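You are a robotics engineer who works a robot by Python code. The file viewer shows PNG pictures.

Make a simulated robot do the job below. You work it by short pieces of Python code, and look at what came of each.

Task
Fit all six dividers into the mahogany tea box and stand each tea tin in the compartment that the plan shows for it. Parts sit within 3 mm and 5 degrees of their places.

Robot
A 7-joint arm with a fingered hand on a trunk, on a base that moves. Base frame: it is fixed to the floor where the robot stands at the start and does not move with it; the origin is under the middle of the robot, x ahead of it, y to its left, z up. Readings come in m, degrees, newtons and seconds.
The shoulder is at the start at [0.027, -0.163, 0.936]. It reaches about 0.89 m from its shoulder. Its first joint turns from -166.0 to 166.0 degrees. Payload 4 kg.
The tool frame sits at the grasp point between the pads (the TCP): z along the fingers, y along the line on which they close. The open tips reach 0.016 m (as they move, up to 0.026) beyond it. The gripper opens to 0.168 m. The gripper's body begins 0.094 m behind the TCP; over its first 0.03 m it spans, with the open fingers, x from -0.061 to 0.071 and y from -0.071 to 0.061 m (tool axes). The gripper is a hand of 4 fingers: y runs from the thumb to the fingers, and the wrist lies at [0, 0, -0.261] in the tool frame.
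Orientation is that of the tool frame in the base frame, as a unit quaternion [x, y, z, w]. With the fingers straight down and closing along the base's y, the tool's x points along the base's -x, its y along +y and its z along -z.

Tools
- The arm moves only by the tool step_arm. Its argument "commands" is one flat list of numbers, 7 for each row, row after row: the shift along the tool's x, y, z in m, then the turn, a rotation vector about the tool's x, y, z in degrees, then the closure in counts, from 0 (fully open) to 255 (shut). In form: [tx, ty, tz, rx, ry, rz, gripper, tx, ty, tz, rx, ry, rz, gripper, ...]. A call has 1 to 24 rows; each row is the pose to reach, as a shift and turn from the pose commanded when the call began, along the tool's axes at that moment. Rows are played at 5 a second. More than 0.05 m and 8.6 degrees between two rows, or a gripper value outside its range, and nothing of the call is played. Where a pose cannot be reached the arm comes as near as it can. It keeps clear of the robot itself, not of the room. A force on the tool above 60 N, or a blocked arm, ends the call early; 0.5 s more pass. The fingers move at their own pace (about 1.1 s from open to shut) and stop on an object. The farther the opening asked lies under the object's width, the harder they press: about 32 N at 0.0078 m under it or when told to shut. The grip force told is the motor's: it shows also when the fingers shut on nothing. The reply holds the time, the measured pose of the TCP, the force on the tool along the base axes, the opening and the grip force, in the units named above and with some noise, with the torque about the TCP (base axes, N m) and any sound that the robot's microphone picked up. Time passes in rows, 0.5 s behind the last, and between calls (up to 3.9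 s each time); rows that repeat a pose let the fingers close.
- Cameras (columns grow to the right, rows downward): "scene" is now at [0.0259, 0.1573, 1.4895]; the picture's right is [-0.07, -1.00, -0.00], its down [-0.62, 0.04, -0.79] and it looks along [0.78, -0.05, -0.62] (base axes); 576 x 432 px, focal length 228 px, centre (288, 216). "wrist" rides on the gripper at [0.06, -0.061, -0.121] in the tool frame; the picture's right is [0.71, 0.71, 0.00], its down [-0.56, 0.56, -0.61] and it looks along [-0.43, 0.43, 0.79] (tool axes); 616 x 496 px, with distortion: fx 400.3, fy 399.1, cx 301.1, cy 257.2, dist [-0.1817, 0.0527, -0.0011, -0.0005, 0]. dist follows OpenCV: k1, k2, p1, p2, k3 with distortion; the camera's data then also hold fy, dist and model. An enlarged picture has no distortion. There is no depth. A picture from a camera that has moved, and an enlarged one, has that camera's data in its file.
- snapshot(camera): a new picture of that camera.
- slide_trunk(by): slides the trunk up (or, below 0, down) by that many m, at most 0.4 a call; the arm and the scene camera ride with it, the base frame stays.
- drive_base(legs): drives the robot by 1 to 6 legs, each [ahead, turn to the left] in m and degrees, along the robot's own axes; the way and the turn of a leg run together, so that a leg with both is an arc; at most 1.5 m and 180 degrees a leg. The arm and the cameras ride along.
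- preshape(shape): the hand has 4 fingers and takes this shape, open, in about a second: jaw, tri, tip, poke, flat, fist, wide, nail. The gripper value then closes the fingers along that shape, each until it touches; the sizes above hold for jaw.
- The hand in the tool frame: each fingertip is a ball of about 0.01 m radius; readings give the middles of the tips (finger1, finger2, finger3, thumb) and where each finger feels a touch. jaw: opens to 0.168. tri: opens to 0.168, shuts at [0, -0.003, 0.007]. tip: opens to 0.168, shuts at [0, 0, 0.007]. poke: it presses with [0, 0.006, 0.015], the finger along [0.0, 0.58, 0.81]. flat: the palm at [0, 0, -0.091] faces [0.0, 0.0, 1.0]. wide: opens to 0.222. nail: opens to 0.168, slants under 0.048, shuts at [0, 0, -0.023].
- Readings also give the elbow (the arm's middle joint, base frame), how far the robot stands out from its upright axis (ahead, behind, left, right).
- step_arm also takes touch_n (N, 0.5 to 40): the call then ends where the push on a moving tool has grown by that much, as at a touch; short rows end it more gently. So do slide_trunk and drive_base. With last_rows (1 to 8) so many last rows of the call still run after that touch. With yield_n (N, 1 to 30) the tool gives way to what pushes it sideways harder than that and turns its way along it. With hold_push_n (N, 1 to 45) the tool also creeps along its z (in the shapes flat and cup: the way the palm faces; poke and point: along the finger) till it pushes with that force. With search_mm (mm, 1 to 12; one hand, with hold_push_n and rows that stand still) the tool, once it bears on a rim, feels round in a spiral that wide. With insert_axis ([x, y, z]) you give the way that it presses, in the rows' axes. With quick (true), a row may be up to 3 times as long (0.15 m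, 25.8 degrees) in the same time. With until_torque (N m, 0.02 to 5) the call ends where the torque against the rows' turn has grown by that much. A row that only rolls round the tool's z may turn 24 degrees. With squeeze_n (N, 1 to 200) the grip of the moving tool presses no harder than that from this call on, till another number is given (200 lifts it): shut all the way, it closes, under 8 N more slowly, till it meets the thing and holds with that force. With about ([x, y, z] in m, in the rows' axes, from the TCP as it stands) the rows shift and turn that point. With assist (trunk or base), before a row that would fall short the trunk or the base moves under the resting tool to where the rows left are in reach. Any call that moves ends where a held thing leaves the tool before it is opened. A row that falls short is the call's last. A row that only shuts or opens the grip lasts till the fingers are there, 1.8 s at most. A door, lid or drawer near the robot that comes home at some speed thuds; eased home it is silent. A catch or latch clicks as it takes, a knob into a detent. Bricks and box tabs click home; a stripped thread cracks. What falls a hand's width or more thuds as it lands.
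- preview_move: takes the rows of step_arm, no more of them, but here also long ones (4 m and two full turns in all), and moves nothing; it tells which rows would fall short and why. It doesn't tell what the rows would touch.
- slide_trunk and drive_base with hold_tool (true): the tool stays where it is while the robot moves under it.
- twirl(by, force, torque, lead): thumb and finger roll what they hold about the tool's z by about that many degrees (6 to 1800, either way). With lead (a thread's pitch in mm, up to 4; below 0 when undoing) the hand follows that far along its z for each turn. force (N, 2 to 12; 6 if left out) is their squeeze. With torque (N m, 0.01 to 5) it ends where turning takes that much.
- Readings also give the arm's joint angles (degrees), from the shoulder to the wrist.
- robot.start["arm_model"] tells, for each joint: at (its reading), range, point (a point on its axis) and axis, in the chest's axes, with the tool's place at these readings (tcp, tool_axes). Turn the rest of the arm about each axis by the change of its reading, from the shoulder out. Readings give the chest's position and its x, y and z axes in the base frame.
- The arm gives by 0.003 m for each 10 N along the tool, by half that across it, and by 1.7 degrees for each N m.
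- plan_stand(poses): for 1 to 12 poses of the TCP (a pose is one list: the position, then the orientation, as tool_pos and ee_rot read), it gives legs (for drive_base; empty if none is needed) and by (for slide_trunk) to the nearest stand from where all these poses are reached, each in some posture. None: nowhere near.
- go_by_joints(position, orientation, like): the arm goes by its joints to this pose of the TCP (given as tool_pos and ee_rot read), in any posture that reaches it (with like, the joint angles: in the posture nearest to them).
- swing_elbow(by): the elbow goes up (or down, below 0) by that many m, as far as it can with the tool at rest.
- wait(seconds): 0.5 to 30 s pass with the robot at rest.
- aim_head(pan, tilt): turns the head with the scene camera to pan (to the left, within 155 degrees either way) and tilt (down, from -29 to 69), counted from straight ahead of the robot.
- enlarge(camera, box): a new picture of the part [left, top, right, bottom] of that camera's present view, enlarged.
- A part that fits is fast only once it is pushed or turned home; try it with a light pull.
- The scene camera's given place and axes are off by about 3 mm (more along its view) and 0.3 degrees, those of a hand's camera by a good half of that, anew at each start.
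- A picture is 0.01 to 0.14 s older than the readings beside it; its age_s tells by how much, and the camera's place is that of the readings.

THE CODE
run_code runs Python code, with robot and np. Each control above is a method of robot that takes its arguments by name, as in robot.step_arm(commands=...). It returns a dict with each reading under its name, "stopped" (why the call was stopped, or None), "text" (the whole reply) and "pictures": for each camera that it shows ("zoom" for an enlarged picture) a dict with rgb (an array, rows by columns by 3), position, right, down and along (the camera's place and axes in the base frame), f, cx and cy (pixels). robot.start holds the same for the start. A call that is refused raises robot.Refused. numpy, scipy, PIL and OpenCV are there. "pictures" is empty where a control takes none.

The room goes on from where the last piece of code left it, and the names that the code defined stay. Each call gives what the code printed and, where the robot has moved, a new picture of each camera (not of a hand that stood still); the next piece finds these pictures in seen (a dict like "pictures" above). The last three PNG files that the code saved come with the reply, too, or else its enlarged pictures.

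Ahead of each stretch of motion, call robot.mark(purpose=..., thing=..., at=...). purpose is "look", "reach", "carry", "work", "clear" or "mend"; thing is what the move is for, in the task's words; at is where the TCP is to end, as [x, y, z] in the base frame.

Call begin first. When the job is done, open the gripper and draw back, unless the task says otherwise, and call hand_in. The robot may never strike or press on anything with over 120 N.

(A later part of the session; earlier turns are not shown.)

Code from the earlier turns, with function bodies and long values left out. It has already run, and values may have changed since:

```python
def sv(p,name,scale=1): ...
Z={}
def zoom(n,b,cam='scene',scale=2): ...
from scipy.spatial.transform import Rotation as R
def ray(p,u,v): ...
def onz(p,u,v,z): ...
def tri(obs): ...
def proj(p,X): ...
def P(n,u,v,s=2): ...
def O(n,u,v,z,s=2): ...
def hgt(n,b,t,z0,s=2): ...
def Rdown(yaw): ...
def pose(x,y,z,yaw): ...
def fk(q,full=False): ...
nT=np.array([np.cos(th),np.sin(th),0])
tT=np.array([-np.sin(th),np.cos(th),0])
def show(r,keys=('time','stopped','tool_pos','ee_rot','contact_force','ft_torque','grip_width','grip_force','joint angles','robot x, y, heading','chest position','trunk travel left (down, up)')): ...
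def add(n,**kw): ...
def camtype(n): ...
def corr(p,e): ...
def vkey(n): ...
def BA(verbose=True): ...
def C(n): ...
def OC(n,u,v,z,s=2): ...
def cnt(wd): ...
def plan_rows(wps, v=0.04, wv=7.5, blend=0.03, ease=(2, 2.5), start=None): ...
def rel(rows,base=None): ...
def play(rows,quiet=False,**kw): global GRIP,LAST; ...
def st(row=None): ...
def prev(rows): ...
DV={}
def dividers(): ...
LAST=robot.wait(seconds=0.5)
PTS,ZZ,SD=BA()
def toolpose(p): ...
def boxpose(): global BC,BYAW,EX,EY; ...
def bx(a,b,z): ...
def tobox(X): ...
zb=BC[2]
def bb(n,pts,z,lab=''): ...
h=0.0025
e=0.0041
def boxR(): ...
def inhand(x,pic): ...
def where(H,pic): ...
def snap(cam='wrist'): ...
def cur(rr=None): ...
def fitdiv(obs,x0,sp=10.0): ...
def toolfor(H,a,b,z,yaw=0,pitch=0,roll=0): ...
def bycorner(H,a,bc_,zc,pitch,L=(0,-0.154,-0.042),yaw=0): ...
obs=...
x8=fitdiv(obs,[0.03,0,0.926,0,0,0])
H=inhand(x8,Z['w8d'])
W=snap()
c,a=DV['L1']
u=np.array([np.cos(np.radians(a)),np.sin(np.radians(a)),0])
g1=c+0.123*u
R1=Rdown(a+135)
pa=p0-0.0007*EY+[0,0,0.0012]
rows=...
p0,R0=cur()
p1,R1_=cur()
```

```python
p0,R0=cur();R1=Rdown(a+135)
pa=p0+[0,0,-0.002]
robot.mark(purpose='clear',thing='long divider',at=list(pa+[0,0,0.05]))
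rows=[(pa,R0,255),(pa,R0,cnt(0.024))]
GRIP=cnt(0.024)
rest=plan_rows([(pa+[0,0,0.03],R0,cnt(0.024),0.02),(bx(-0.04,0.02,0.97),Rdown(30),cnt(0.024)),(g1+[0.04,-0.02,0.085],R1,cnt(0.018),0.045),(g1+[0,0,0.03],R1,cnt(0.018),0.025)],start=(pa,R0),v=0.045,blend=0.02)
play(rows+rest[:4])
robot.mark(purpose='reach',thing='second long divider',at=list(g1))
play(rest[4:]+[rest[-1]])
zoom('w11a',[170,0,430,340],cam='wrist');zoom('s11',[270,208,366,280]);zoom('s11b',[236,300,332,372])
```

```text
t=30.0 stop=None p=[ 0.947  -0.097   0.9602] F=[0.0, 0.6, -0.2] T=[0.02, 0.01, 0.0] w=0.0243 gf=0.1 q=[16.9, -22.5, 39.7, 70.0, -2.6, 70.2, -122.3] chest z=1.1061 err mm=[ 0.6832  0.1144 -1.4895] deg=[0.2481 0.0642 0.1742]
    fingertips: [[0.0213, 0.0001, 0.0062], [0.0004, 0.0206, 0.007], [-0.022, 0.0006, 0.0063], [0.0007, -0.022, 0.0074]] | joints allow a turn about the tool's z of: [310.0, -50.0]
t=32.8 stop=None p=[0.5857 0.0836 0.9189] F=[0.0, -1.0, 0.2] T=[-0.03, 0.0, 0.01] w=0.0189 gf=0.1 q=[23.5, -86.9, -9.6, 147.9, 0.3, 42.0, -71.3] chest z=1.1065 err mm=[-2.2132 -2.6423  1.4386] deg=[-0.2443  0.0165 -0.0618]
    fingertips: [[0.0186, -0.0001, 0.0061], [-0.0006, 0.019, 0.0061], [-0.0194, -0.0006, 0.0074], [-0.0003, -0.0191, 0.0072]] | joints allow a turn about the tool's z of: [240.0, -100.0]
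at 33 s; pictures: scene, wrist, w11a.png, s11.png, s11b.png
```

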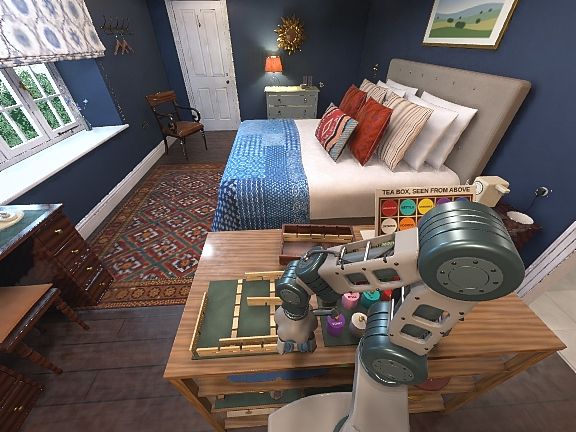

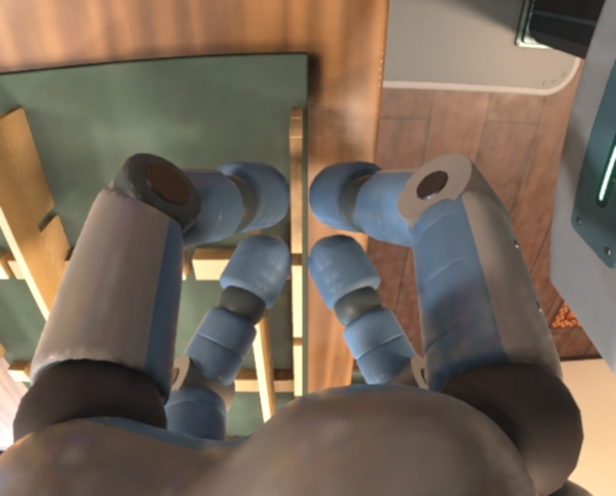

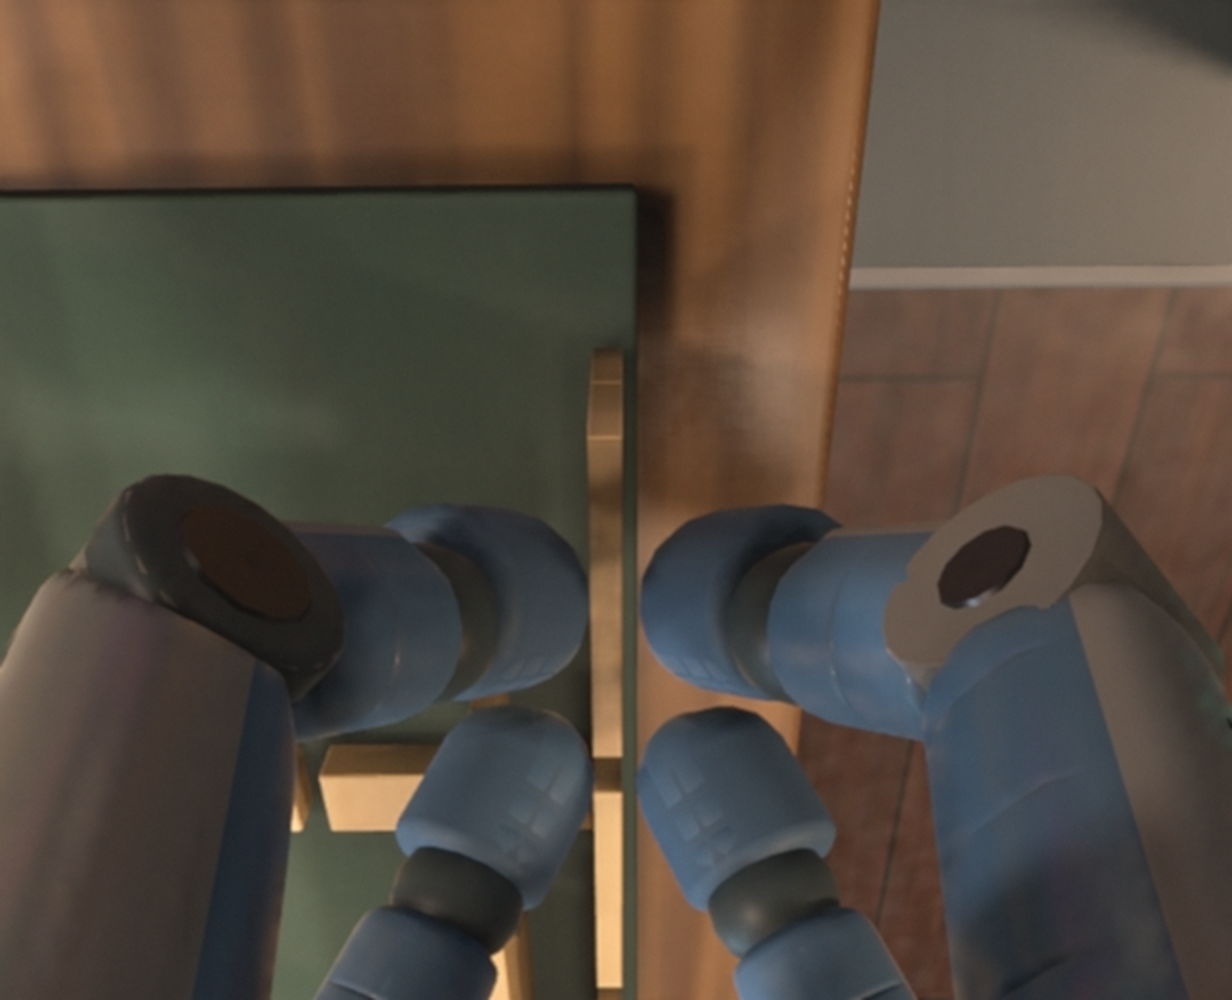

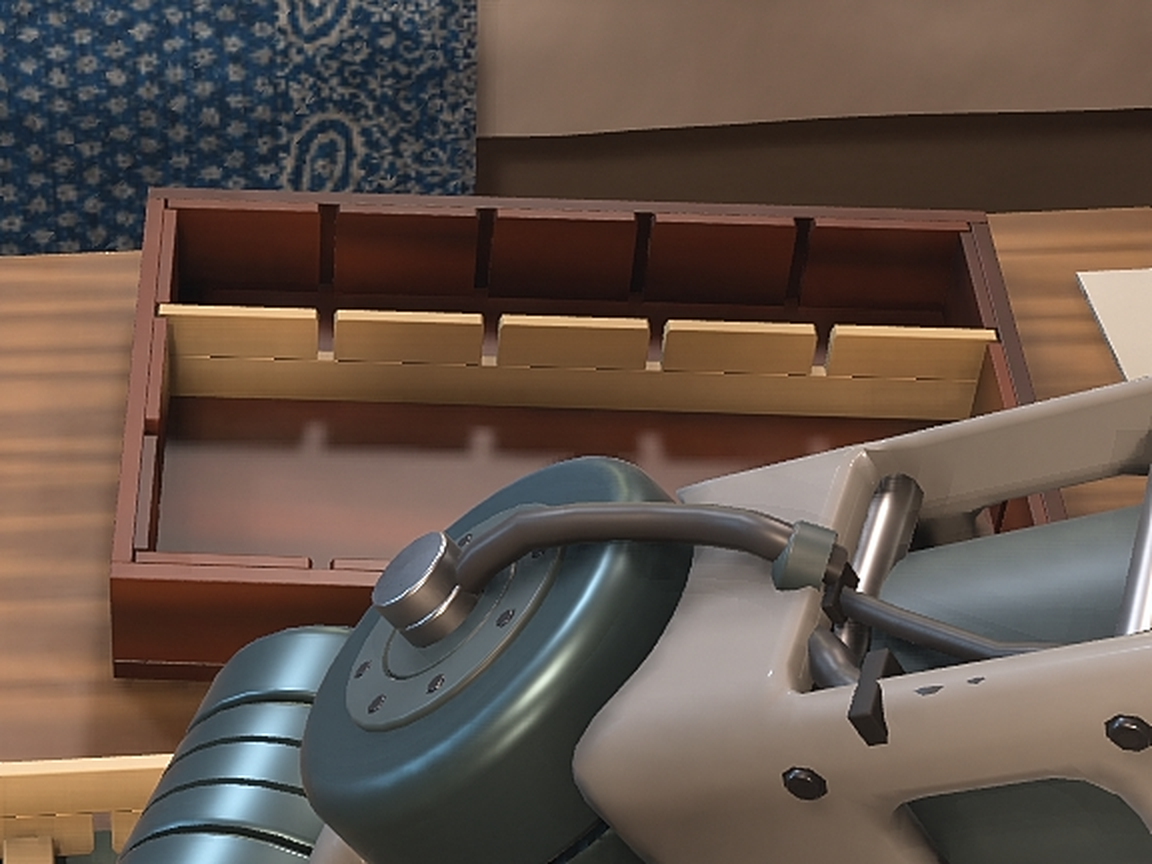

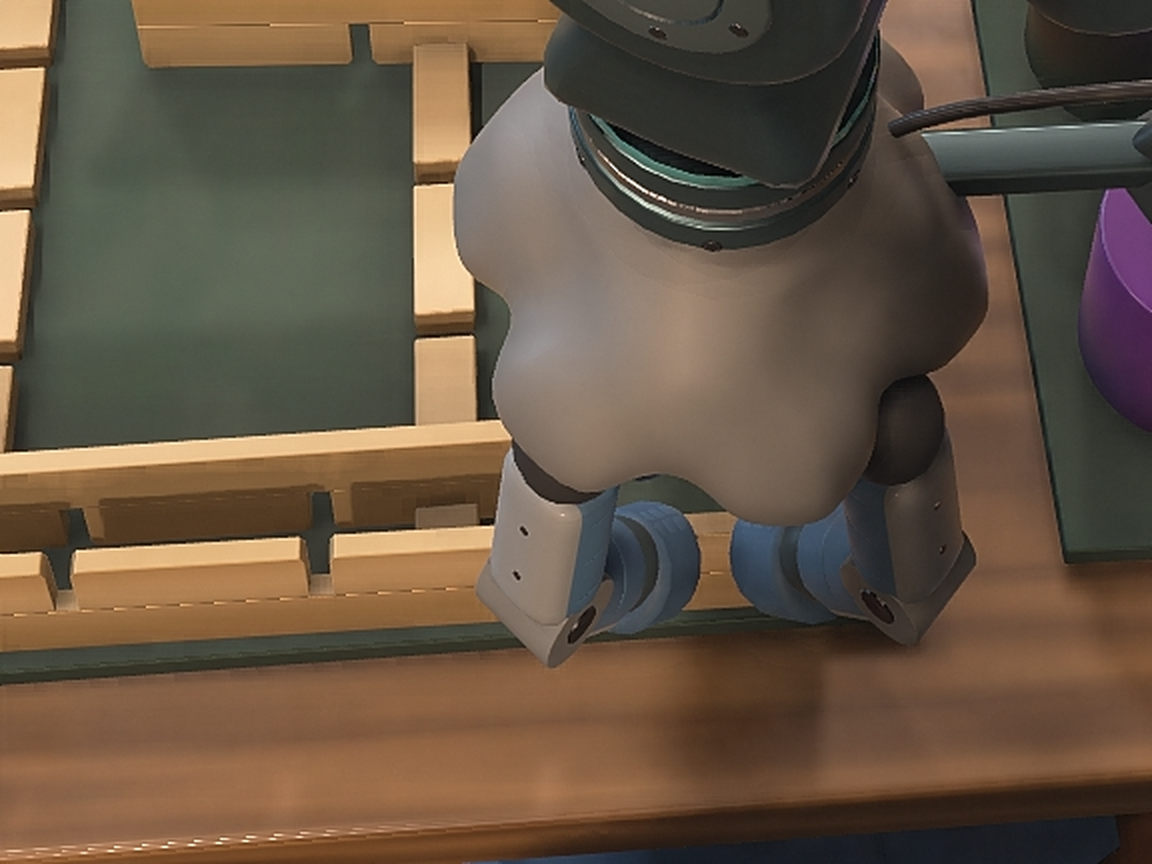

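```python
pts=[OC('w11a',u_,v_,0.8875) for u_,v_ in [(605,436),(607.5,757),(609.5,988)]]
print(pts,np.linalg.norm(pts[2]-pts[1]),np.linalg.norm(pts[0]-pts[1]),np.degrees(np.arctan2(*(pts[0]-pts[2])[1::-1])))
print('bottom',OC('w11a',608,349,0.8452),'matcorner',OC('w11a',635,190,0.845),PTS['m_dFR'],PTS['p_L1b'])
print('pred end',c+0.1535*u)
CMD=None
def setcmd():
    global CMD
    CMD=cur()
setcmd()
def rel(rows,base=None):
    p0,R0=base or CMD;out=[]
    for p_,R_,g in rows: out+=list(R0.inv().apply(p_-p0))+list((R0.inv()*R_).as_rotvec(degrees=True))+[float(round(g))]
    return [float(x) for x in out]
def play(rows,quiet=False,k=0.4,**kw):
    # CMD: my running estimate of the commanded pose
    global LAST,GRIP,CMD
    assert len(rows)<=24,len(rows)
    LAST=robot.step_arm(commands=rel(rows),**kw);GRIP=rows[-1][2]
    pm,Rm=cur()
    if LAST['stopped']: CMD=(pm,Rm)
    else:
        pe,Re=rows[-1][:2]
        if np.linalg.norm(LAST['contact_force'])>3: k=0
        CMD=(pe+k*(pm-pe),R.from_rotvec(k*(Rm*Re.inv()).as_rotvec())*Re)
    if not quiet: st(rows[-1])
    return LAST
print(CMD[0])
```

```text
[array([0.5813, 0.0556, 0.8875]), array([0.592 , 0.1128, 0.8875]), array([0.6033, 0.1729, 0.8875])] 0.06118807151654846 0.058168363407472175 -100.6573435760732
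bottom [0.5811 0.0558 0.8452] matcorner [0.572  0.0321 0.845 ] [0.5731 0.033  0.8449] [0.594  0.1209 0.8882]
pred end [0.5822 0.0563 0.8866]
[0.5857 0.0836 0.9189]
at 33 s; pictures: none, as the robot has not moved
```

```python
tg=np.array([0.5869,0.0854,0.8893]);Rg=Rdown(-100.66+135+0.6)
rows=plan_rows([(tg+[0,0,0.018],Rg,GRIP),(tg,Rg,GRIP)],v=0.012,blend=0.005)
rows+=[(tg,Rg,255)]*2
t_=prev(rows)
if 'every row' in t_:
    play(rows)
    zoom('w12a',[170,100,430,440],cam='wrist');zoom('s12',[186,300,330,380])
```

```text
6 rows: every row is in reach
fingertips at the last pose, as now bent (base frame): [[0.573, 0.075, 0.884], [0.577, 0.102, 0.884], [0.604, 0.097, 0.883], [0.599, 0.07, 0.883]]
t=35.1 stop=None p=[0.5878 0.0865 0.8899] F=[0.3, 0.0, 0.8] T=[0.03, 0.0, -0.07] w=0.0124 gf=32.0 q=[26.7, -89.9, -1.6, 147.0, 0.0, 34.6, -72.1] chest z=1.1015 err mm=[0.8644 1.0997 0.6111] deg=[ 0.0581 -0.0962  0.1251]
    mean force: [-0.14, 0.2, 0.28] | fingertips: [[0.0126, 0.0005, 0.0044], [0.0001, 0.012, 0.0048], [-0.0109, 0.0007, 0.0045], [0.0005, -0.0109, 0.004]] | touch: [[0.0073, -0.0038, 0.0042], [-0.0034, 0.0085, 0.0055], [-0.0078, 0.0025, 0.0047], [0.0029, -0.0073, 0.004]] | joints allow a turn about the tool's z of: [250.0, -100.0]
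at 35 s; pictures: scene, wrist, w12a.png, s12.png
```

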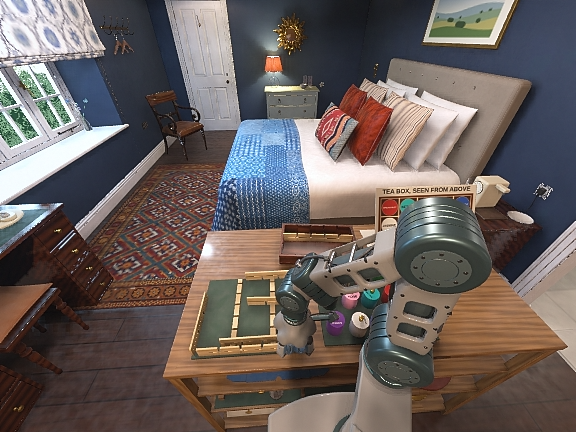

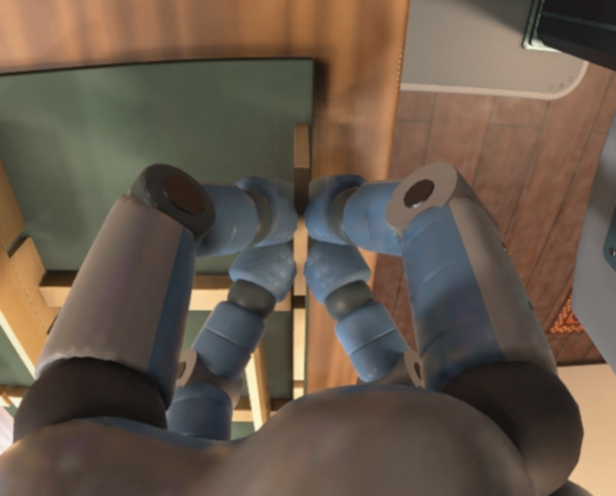

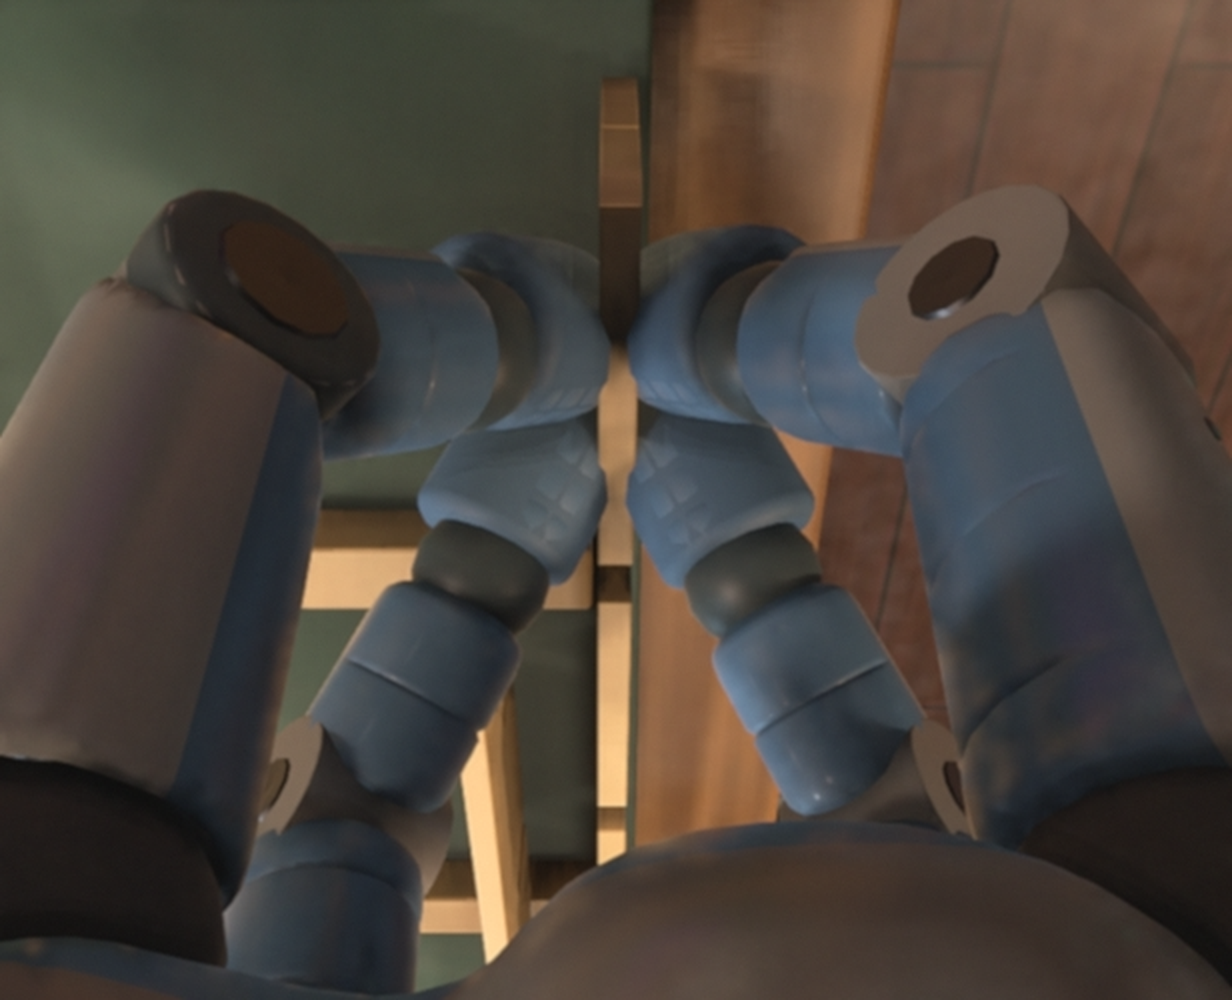

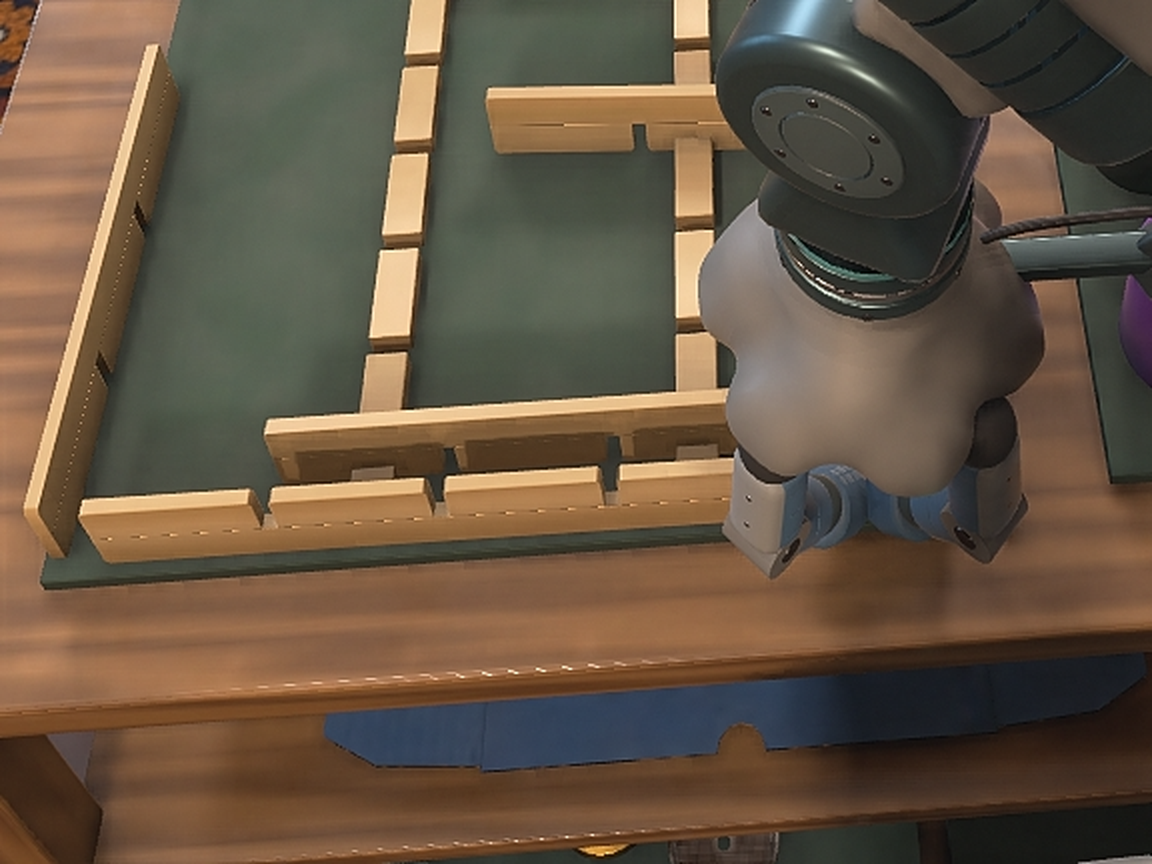

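```python
obs=[('w12a',(h,-0.1533,0),599,207),('w12a',(-h,-0.1533,0),642,207),('w12a',(h,-0.154,-0.021),601,127),('w12a',(-h,-0.154,-0.021),639,127),('w12a',(h,-0.1533,-0.042),604,79),('w12a',(-h,-0.1533,-0.042),637,79),
('w12a',(h,-0.0915-e,0),597,566),('w12a',(-h,-0.0915-e,0),631,566),('w12a',(h,-0.0915+e,0),598,600),('w12a',(-h,-0.0915+e,0),630,600),('w12a',(h,-0.0305-e,0),598,807),('w12a',(-h,-0.0305-e,0),626,807),('w12a',(h,-0.0305+e,0),598,830),
('s12',(0,0.1533,0),82,506),('s12',(0,0.0915+e,0),252,495),('s12',(0,0.0305+e,0),426,483),('s12',(0,-0.0305+e,0),599,472)]
x0=tobox(c)
x12=fitdiv(obs,[x0[0],x0[1],0.888,6,0,0]);H=inhand(x12,Z['w12a']);print(H[0],H[1].as_euler('xyz',degrees=True))
print(toolpose(Z['w12a'])[0])
```

```text
a,b,z mm [-441.4779  214.2896  889.9986] yaw,pitch,roll [ 5.8836 -0.7443  0.0588] res [-0.4 -1.2 -0.4 -0.8  0.1  1.4  0.3  1.7 -0.6 -1.2  0.3 -0.9  0.8 -1.4  0.5 -1.1  0.   2.   0.5  2.2 -0.2 -1.1 -0.6 -1.  -0.2  0.8  0.2 -0.1 -1.1 -0.1 -0.9
  0.1 -0.8 -0.1 -0.1  0.1]
  corner (0, 0.154, -0.042) [-457.3091  366.9199  846.0285]
  corner (0, -0.154, -0.042) [-425.7328   60.5682  849.9759]
  corner (0, 0.154, 0) [-457.266   367.4655  888.0249]
  corner (0, -0.154, 0) [-425.6897   61.1138  891.9723]
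[-0.0872  0.0865  0.0001] [ 179.1909   -0.2186 -134.3905]
[0.5878 0.0865 0.8899]
at 35 s; pictures: none, as the robot has not moved
```

```python
robot.mark(purpose='carry',thing='second long divider',at=list(bx(-0.0305,-0.123,0.889)))
p0,R0=CMD
Rl=R.from_rotvec(np.radians(0.7)*np.array([nT[0],nT[1],0]))*R0
rows=plan_rows([(p0+[0,0,0.02],Rl,255,0.012),(p0+[0.004,0,0.085],Rl,255,0.03)],blend=0.01,start=CMD)
play(rows)
zoom('w13a',[170,100,430,440],cam='wrist');zoom('s13',[176,290,320,380])
```

```text
t=36.6 stop=None p=[0.5929 0.0863 0.976 ] F=[-0.2, 0.5, -1.0] T=[-0.05, 0.03, -0.01] w=0.0125 gf=32.5 q=[40.9, -102.0, -6.5, 131.3, -0.2, 54.9, -74.1] chest z=1.1055 err mm=[1.6115 0.4638 1.4144] deg=[-0.2245  0.0222  0.0702]
    fingertips: [[0.0126, 0.0005, 0.0044], [0.0001, 0.012, 0.0048], [-0.0109, 0.0007, 0.0045], [0.0005, -0.0109, 0.004]] | touch: [[0.008, -0.0037, 0.0051], [-0.0039, 0.0079, 0.0053], [-0.0072, 0.0029, 0.0048], [0.0036, -0.007, 0.0042]] | joints allow a turn about the tool's z of: [250.0, -90.0]
at 37 s; pictures: scene, wrist, w13a.png, s13.png
```

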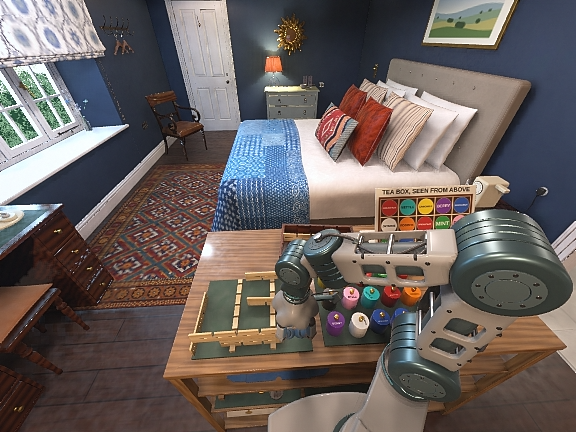

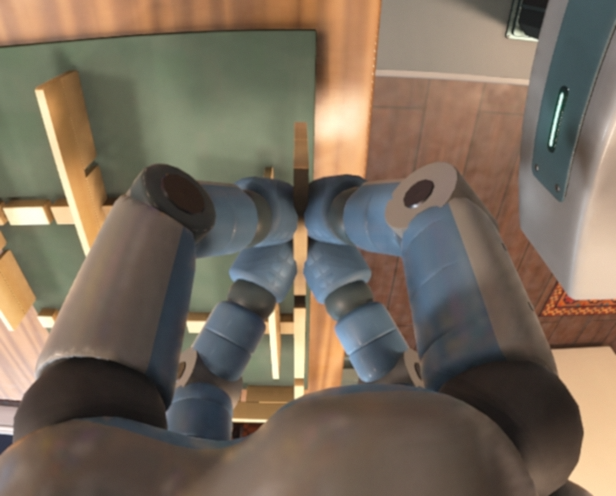

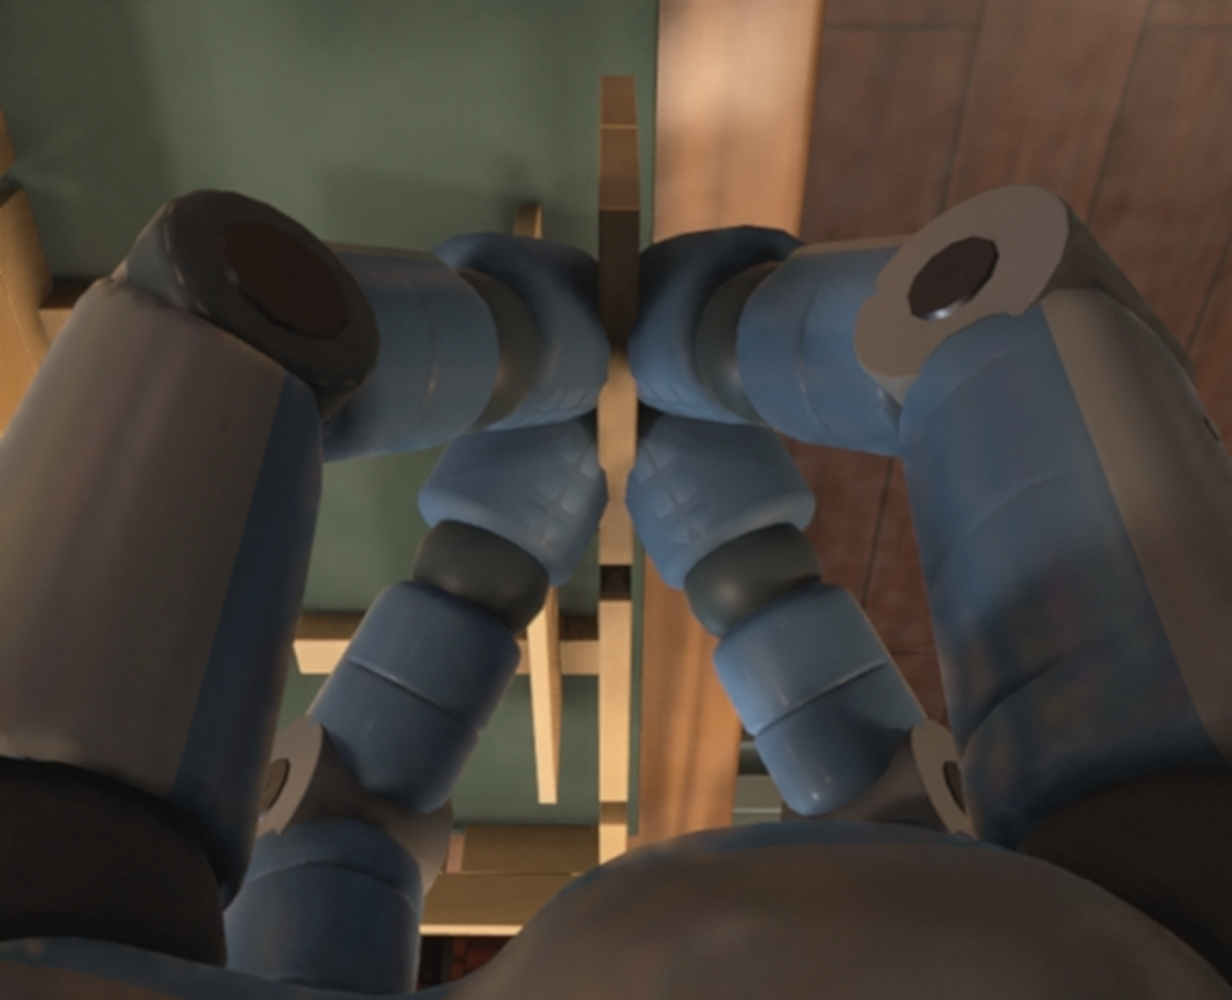

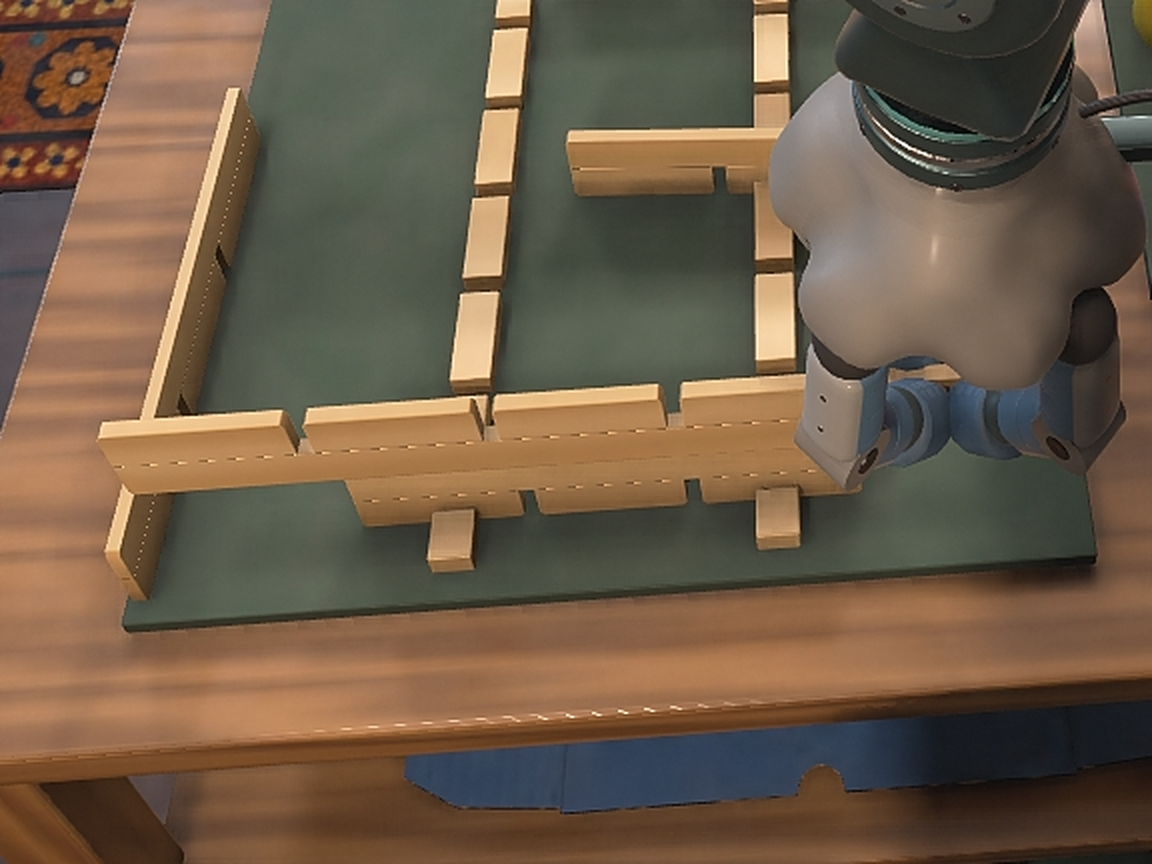

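```python
def obsL1(n,dv=0):
    return [(n,(h,-0.1533,0),599,210),(n,(-h,-0.1533,0),640,210),(n,(h,-0.154,-0.021),600,127),(n,(-h,-0.154,-0.021),637,127),(n,(h,-0.1533,-0.042),602,77),(n,(-h,-0.1533,-0.042),635,77),
(n,(h,-0.0915-e,0),599,564),(n,(-h,-0.0915-e,0),632,564),(n,(h,-0.0915+e,0),599,598),(n,(-h,-0.0915+e,0),631,598),(n,(h,-0.0305-e,0),600,801),(n,(-h,-0.0305-e,0),628,801),(n,(h,-0.0305+e,0),600,823)]
obs=obsL1('w13a')+[('s13',(0,0.1533,0),101,430),('s13',(0,0.0915+e,0),284,417),('s13',(0,0.0915-e,0),307,415),('s13',(0,0.0305+e,0),472,404),('s13',(0,-0.0305+e,0),659,391)]
x13=fitdiv(obs,[x0[0],x0[1],0.975,6,0,0]);H=inhand(x13,Z['w13a']);print(H[0],H[1].as_euler('xyz',degrees=True))
pt,Rt=toolfor(H,-0.0305,0.0,0.8905+0.042+0.009)
rows=plan_rows([(pt-0.09*EX+0.07*EY+[0,0,0.04],Rt,255),(pt-0.008*EX+0.005*EY+[0,0,0.014],Rt,255,0.03),(pt,Rt,255,0.012)],v=0.04,blend=0.02,start=CMD)
rows+=[rows[-1]]
if 'every row' in prev(rows):
    play(rows);where(H,snap())
    zoom('w14a',[170,100,430,440],cam='wrist');zoom('w14b',[60,0,560,250],cam='wrist');zoom('s14',[274,212,346,266])
```

```text
a,b,z mm [-437.2339  215.6329  974.8461] yaw,pitch,roll [ 6.1983 -1.2516 -0.1101] res [-1.4 -0.9  0.1 -0.7 -0.4  1.6  0.6  1.8 -0.5 -1.4  0.5 -1.2  0.1 -1.   0.5 -0.9  0.3  1.9  0.7  2.   0.4 -1.6 -0.2 -1.5  0.5  0.6 -0.1 -0.8 -1.3 -0.8 -0.5
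 -0.7 -1.1 -1.  -1.1 -1.3 -0.1 -0.2]
  corner (0, 0.154, -0.042) [-453.7742  367.7788  929.4801]
  corner (0, -0.154, -0.042) [-420.5322   61.6523  936.2323]
  corner (0, 0.154, 0) [-453.8549  368.6962  971.47  ]
  corner (0, -0.154, 0) [-420.6129   62.5697  978.2222]
[-0.0868  0.0871  0.0022] [ 178.2389   -0.0739 -134.7089]
16 rows: every row is in reach
fingertips at the last pose, as now bent (base frame): [[0.899, -0.238, 0.933], [0.904, -0.222, 0.933], [0.919, -0.227, 0.933], [0.915, -0.242, 0.934]]
t=40.1 stop=None p=[ 0.9091 -0.232   0.937 ] F=[0.1, 0.4, -0.7] T=[-0.05, 0.0, -0.01] w=0.0125 gf=31.9 q=[39.9, -35.1, 45.8, 64.1, -4.9, 70.0, -129.4] chest z=1.1052 err mm=[ 0.0356  0.5446 -2.9139] deg=[0.0261 0.0549 0.1159]
    fingertips: [[0.0126, 0.0005, 0.0044], [0.0001, 0.012, 0.0048], [-0.0109, 0.0007, 0.0045], [0.0005, -0.0109, 0.004]] | touch: [[0.0081, -0.0037, 0.0049], [-0.0041, 0.0072, 0.0052], [-0.007, 0.0023, 0.0046], [0.003, -0.0065, 0.0049]] | joints allow a turn about the tool's z of: [310.0, -110.0]
part a,b,z [-30.8671   0.5302 938.6075] yaw,pitch,roll [0.1159 0.0094 0.0601]
at 40 s; pictures: scene, wrist, w14a.png, w14b.png, s14.png
```

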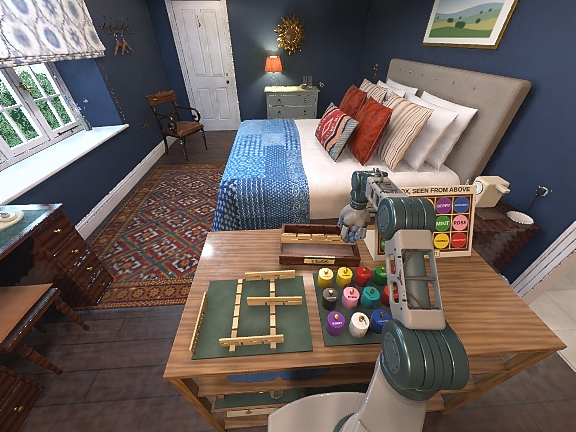

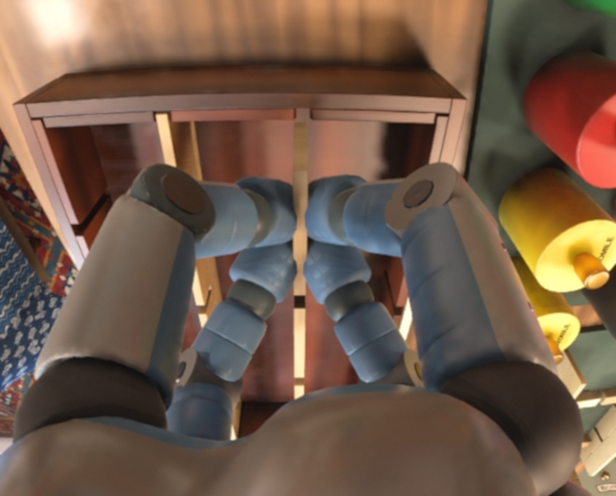

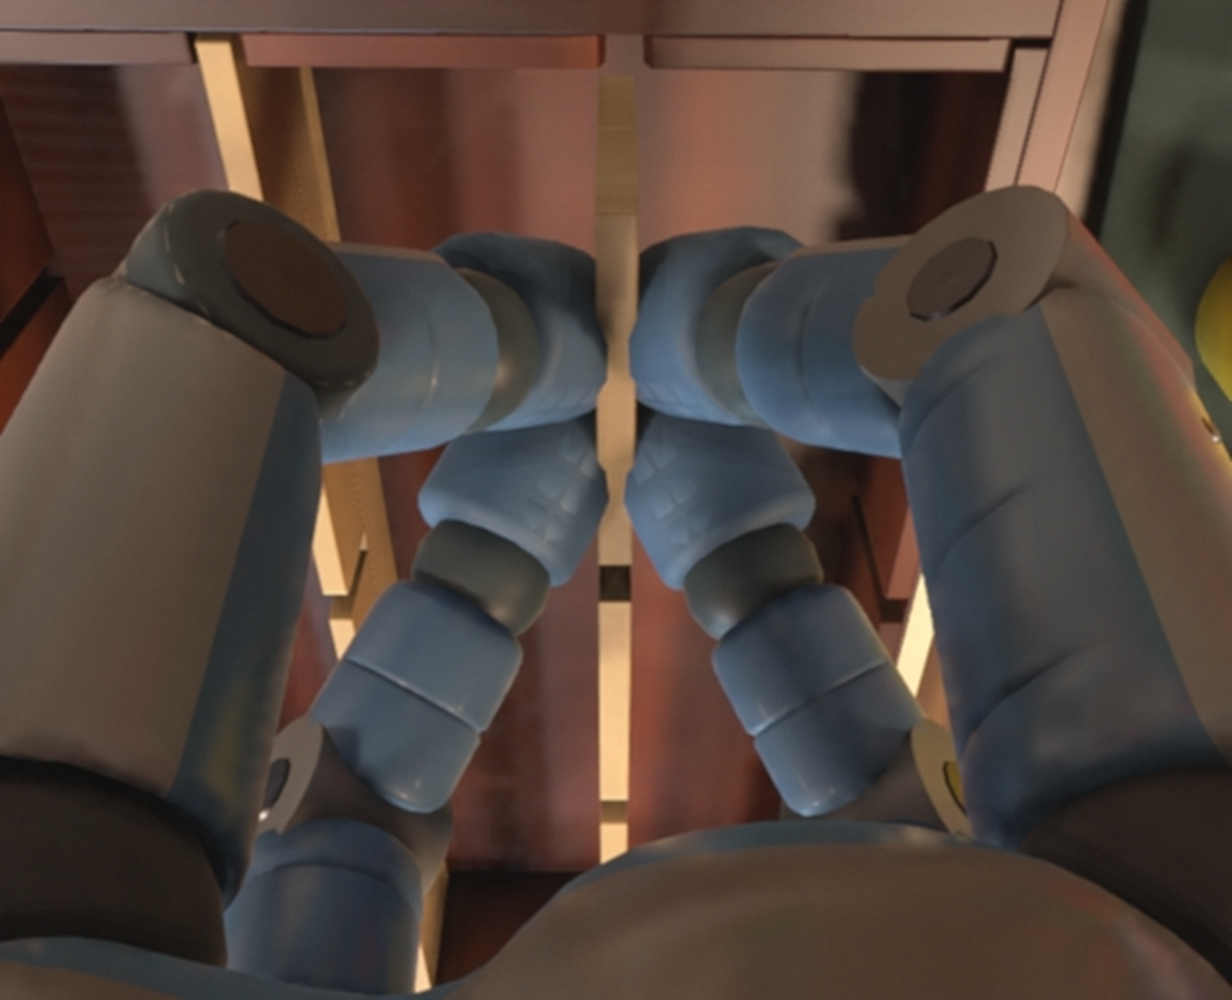

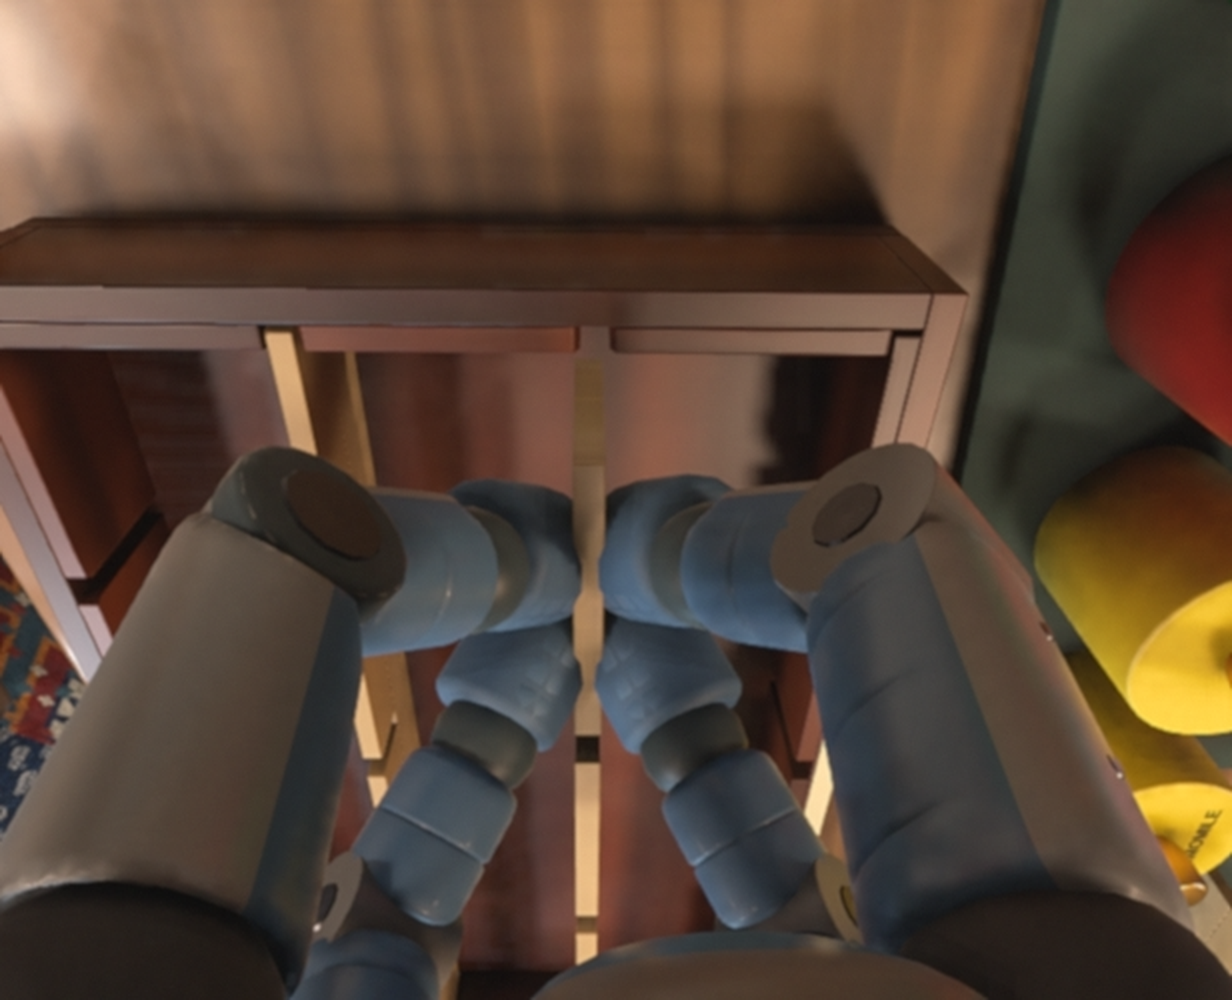

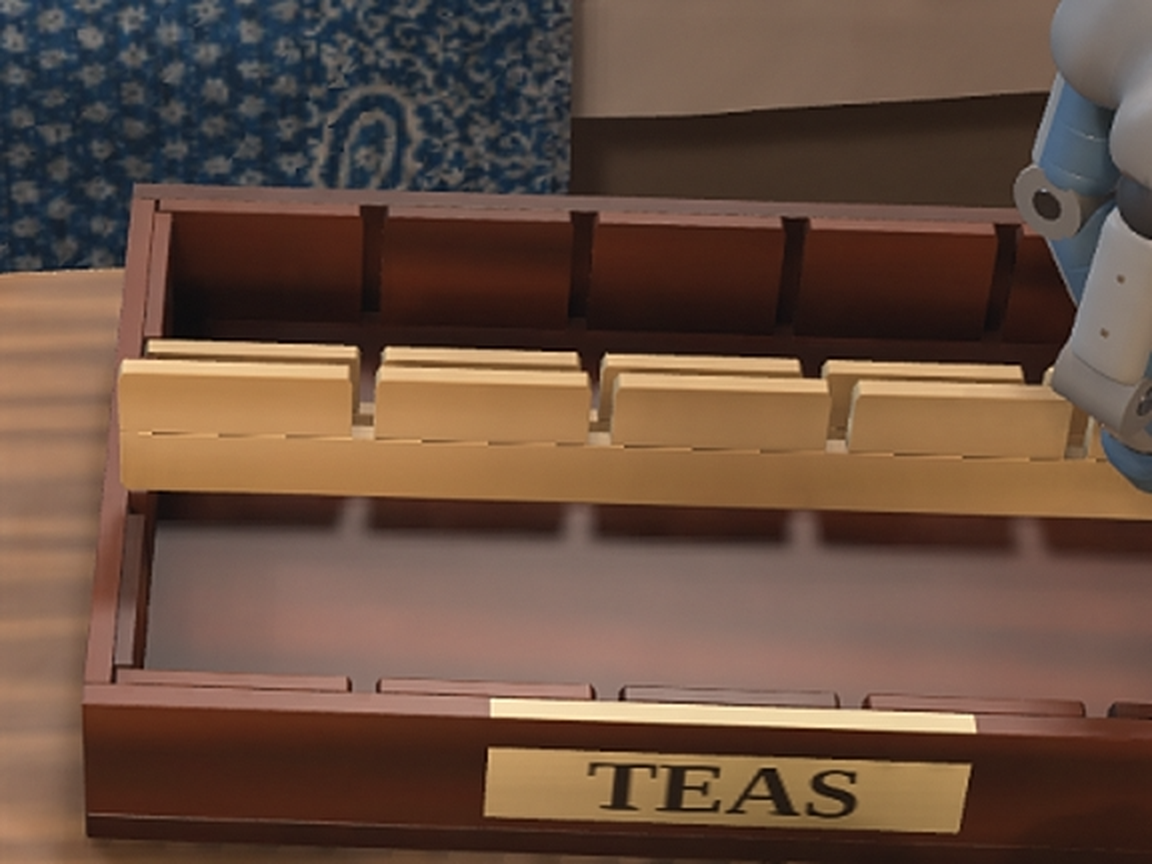

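```python
zoom('w14c',[250,85,350,165],cam='wrist');zoom('s14b',[274,222,310,262])
bb('w14a',[(598,37),(652,38),(598,68),(652,68),(186,34),(247,36),(1047,39),(20,32),(1008,41)],zb,'right wall')
bb('w14b',[(968,294),(930,294),(20,286),(921,331)],zb,'outer')
bb('w14a',[(452,871),(560,873)],0.8485,'left floor edge')
bb('w14a',[(195,41),(232,41),(322,595),(350,595),(329,620)],zb,'L2')
bb('s14',[(134,184),(83,703)],zb,'BL FL')
```

```text
right wall w14a (-27.5,-156.1) (-35.5,-156.1) (-27.5,-151.5) (-35.6,-151.6) (33.1,-156.1) (24.2,-155.8) (-93.9,-156.4) (57.5,-156.1) (-88.2,-156.1)
outer w14b (-101.2,-163.2) (-94.1,-163.1) (75.4,-163.1) (-94.2,-156.3)
left floor edge w14a (24.9,146.1) (-12.8,147.1)
L2 w14a (32.0,-155.0) (26.6,-155.1) (32.2,-37.0) (26.2,-37.0) (32.0,-29.0)
BL FL s14 (100.5,162.0) (-101.3,161.4)
at 40 s; pictures: w14c.png, s14b.png
```

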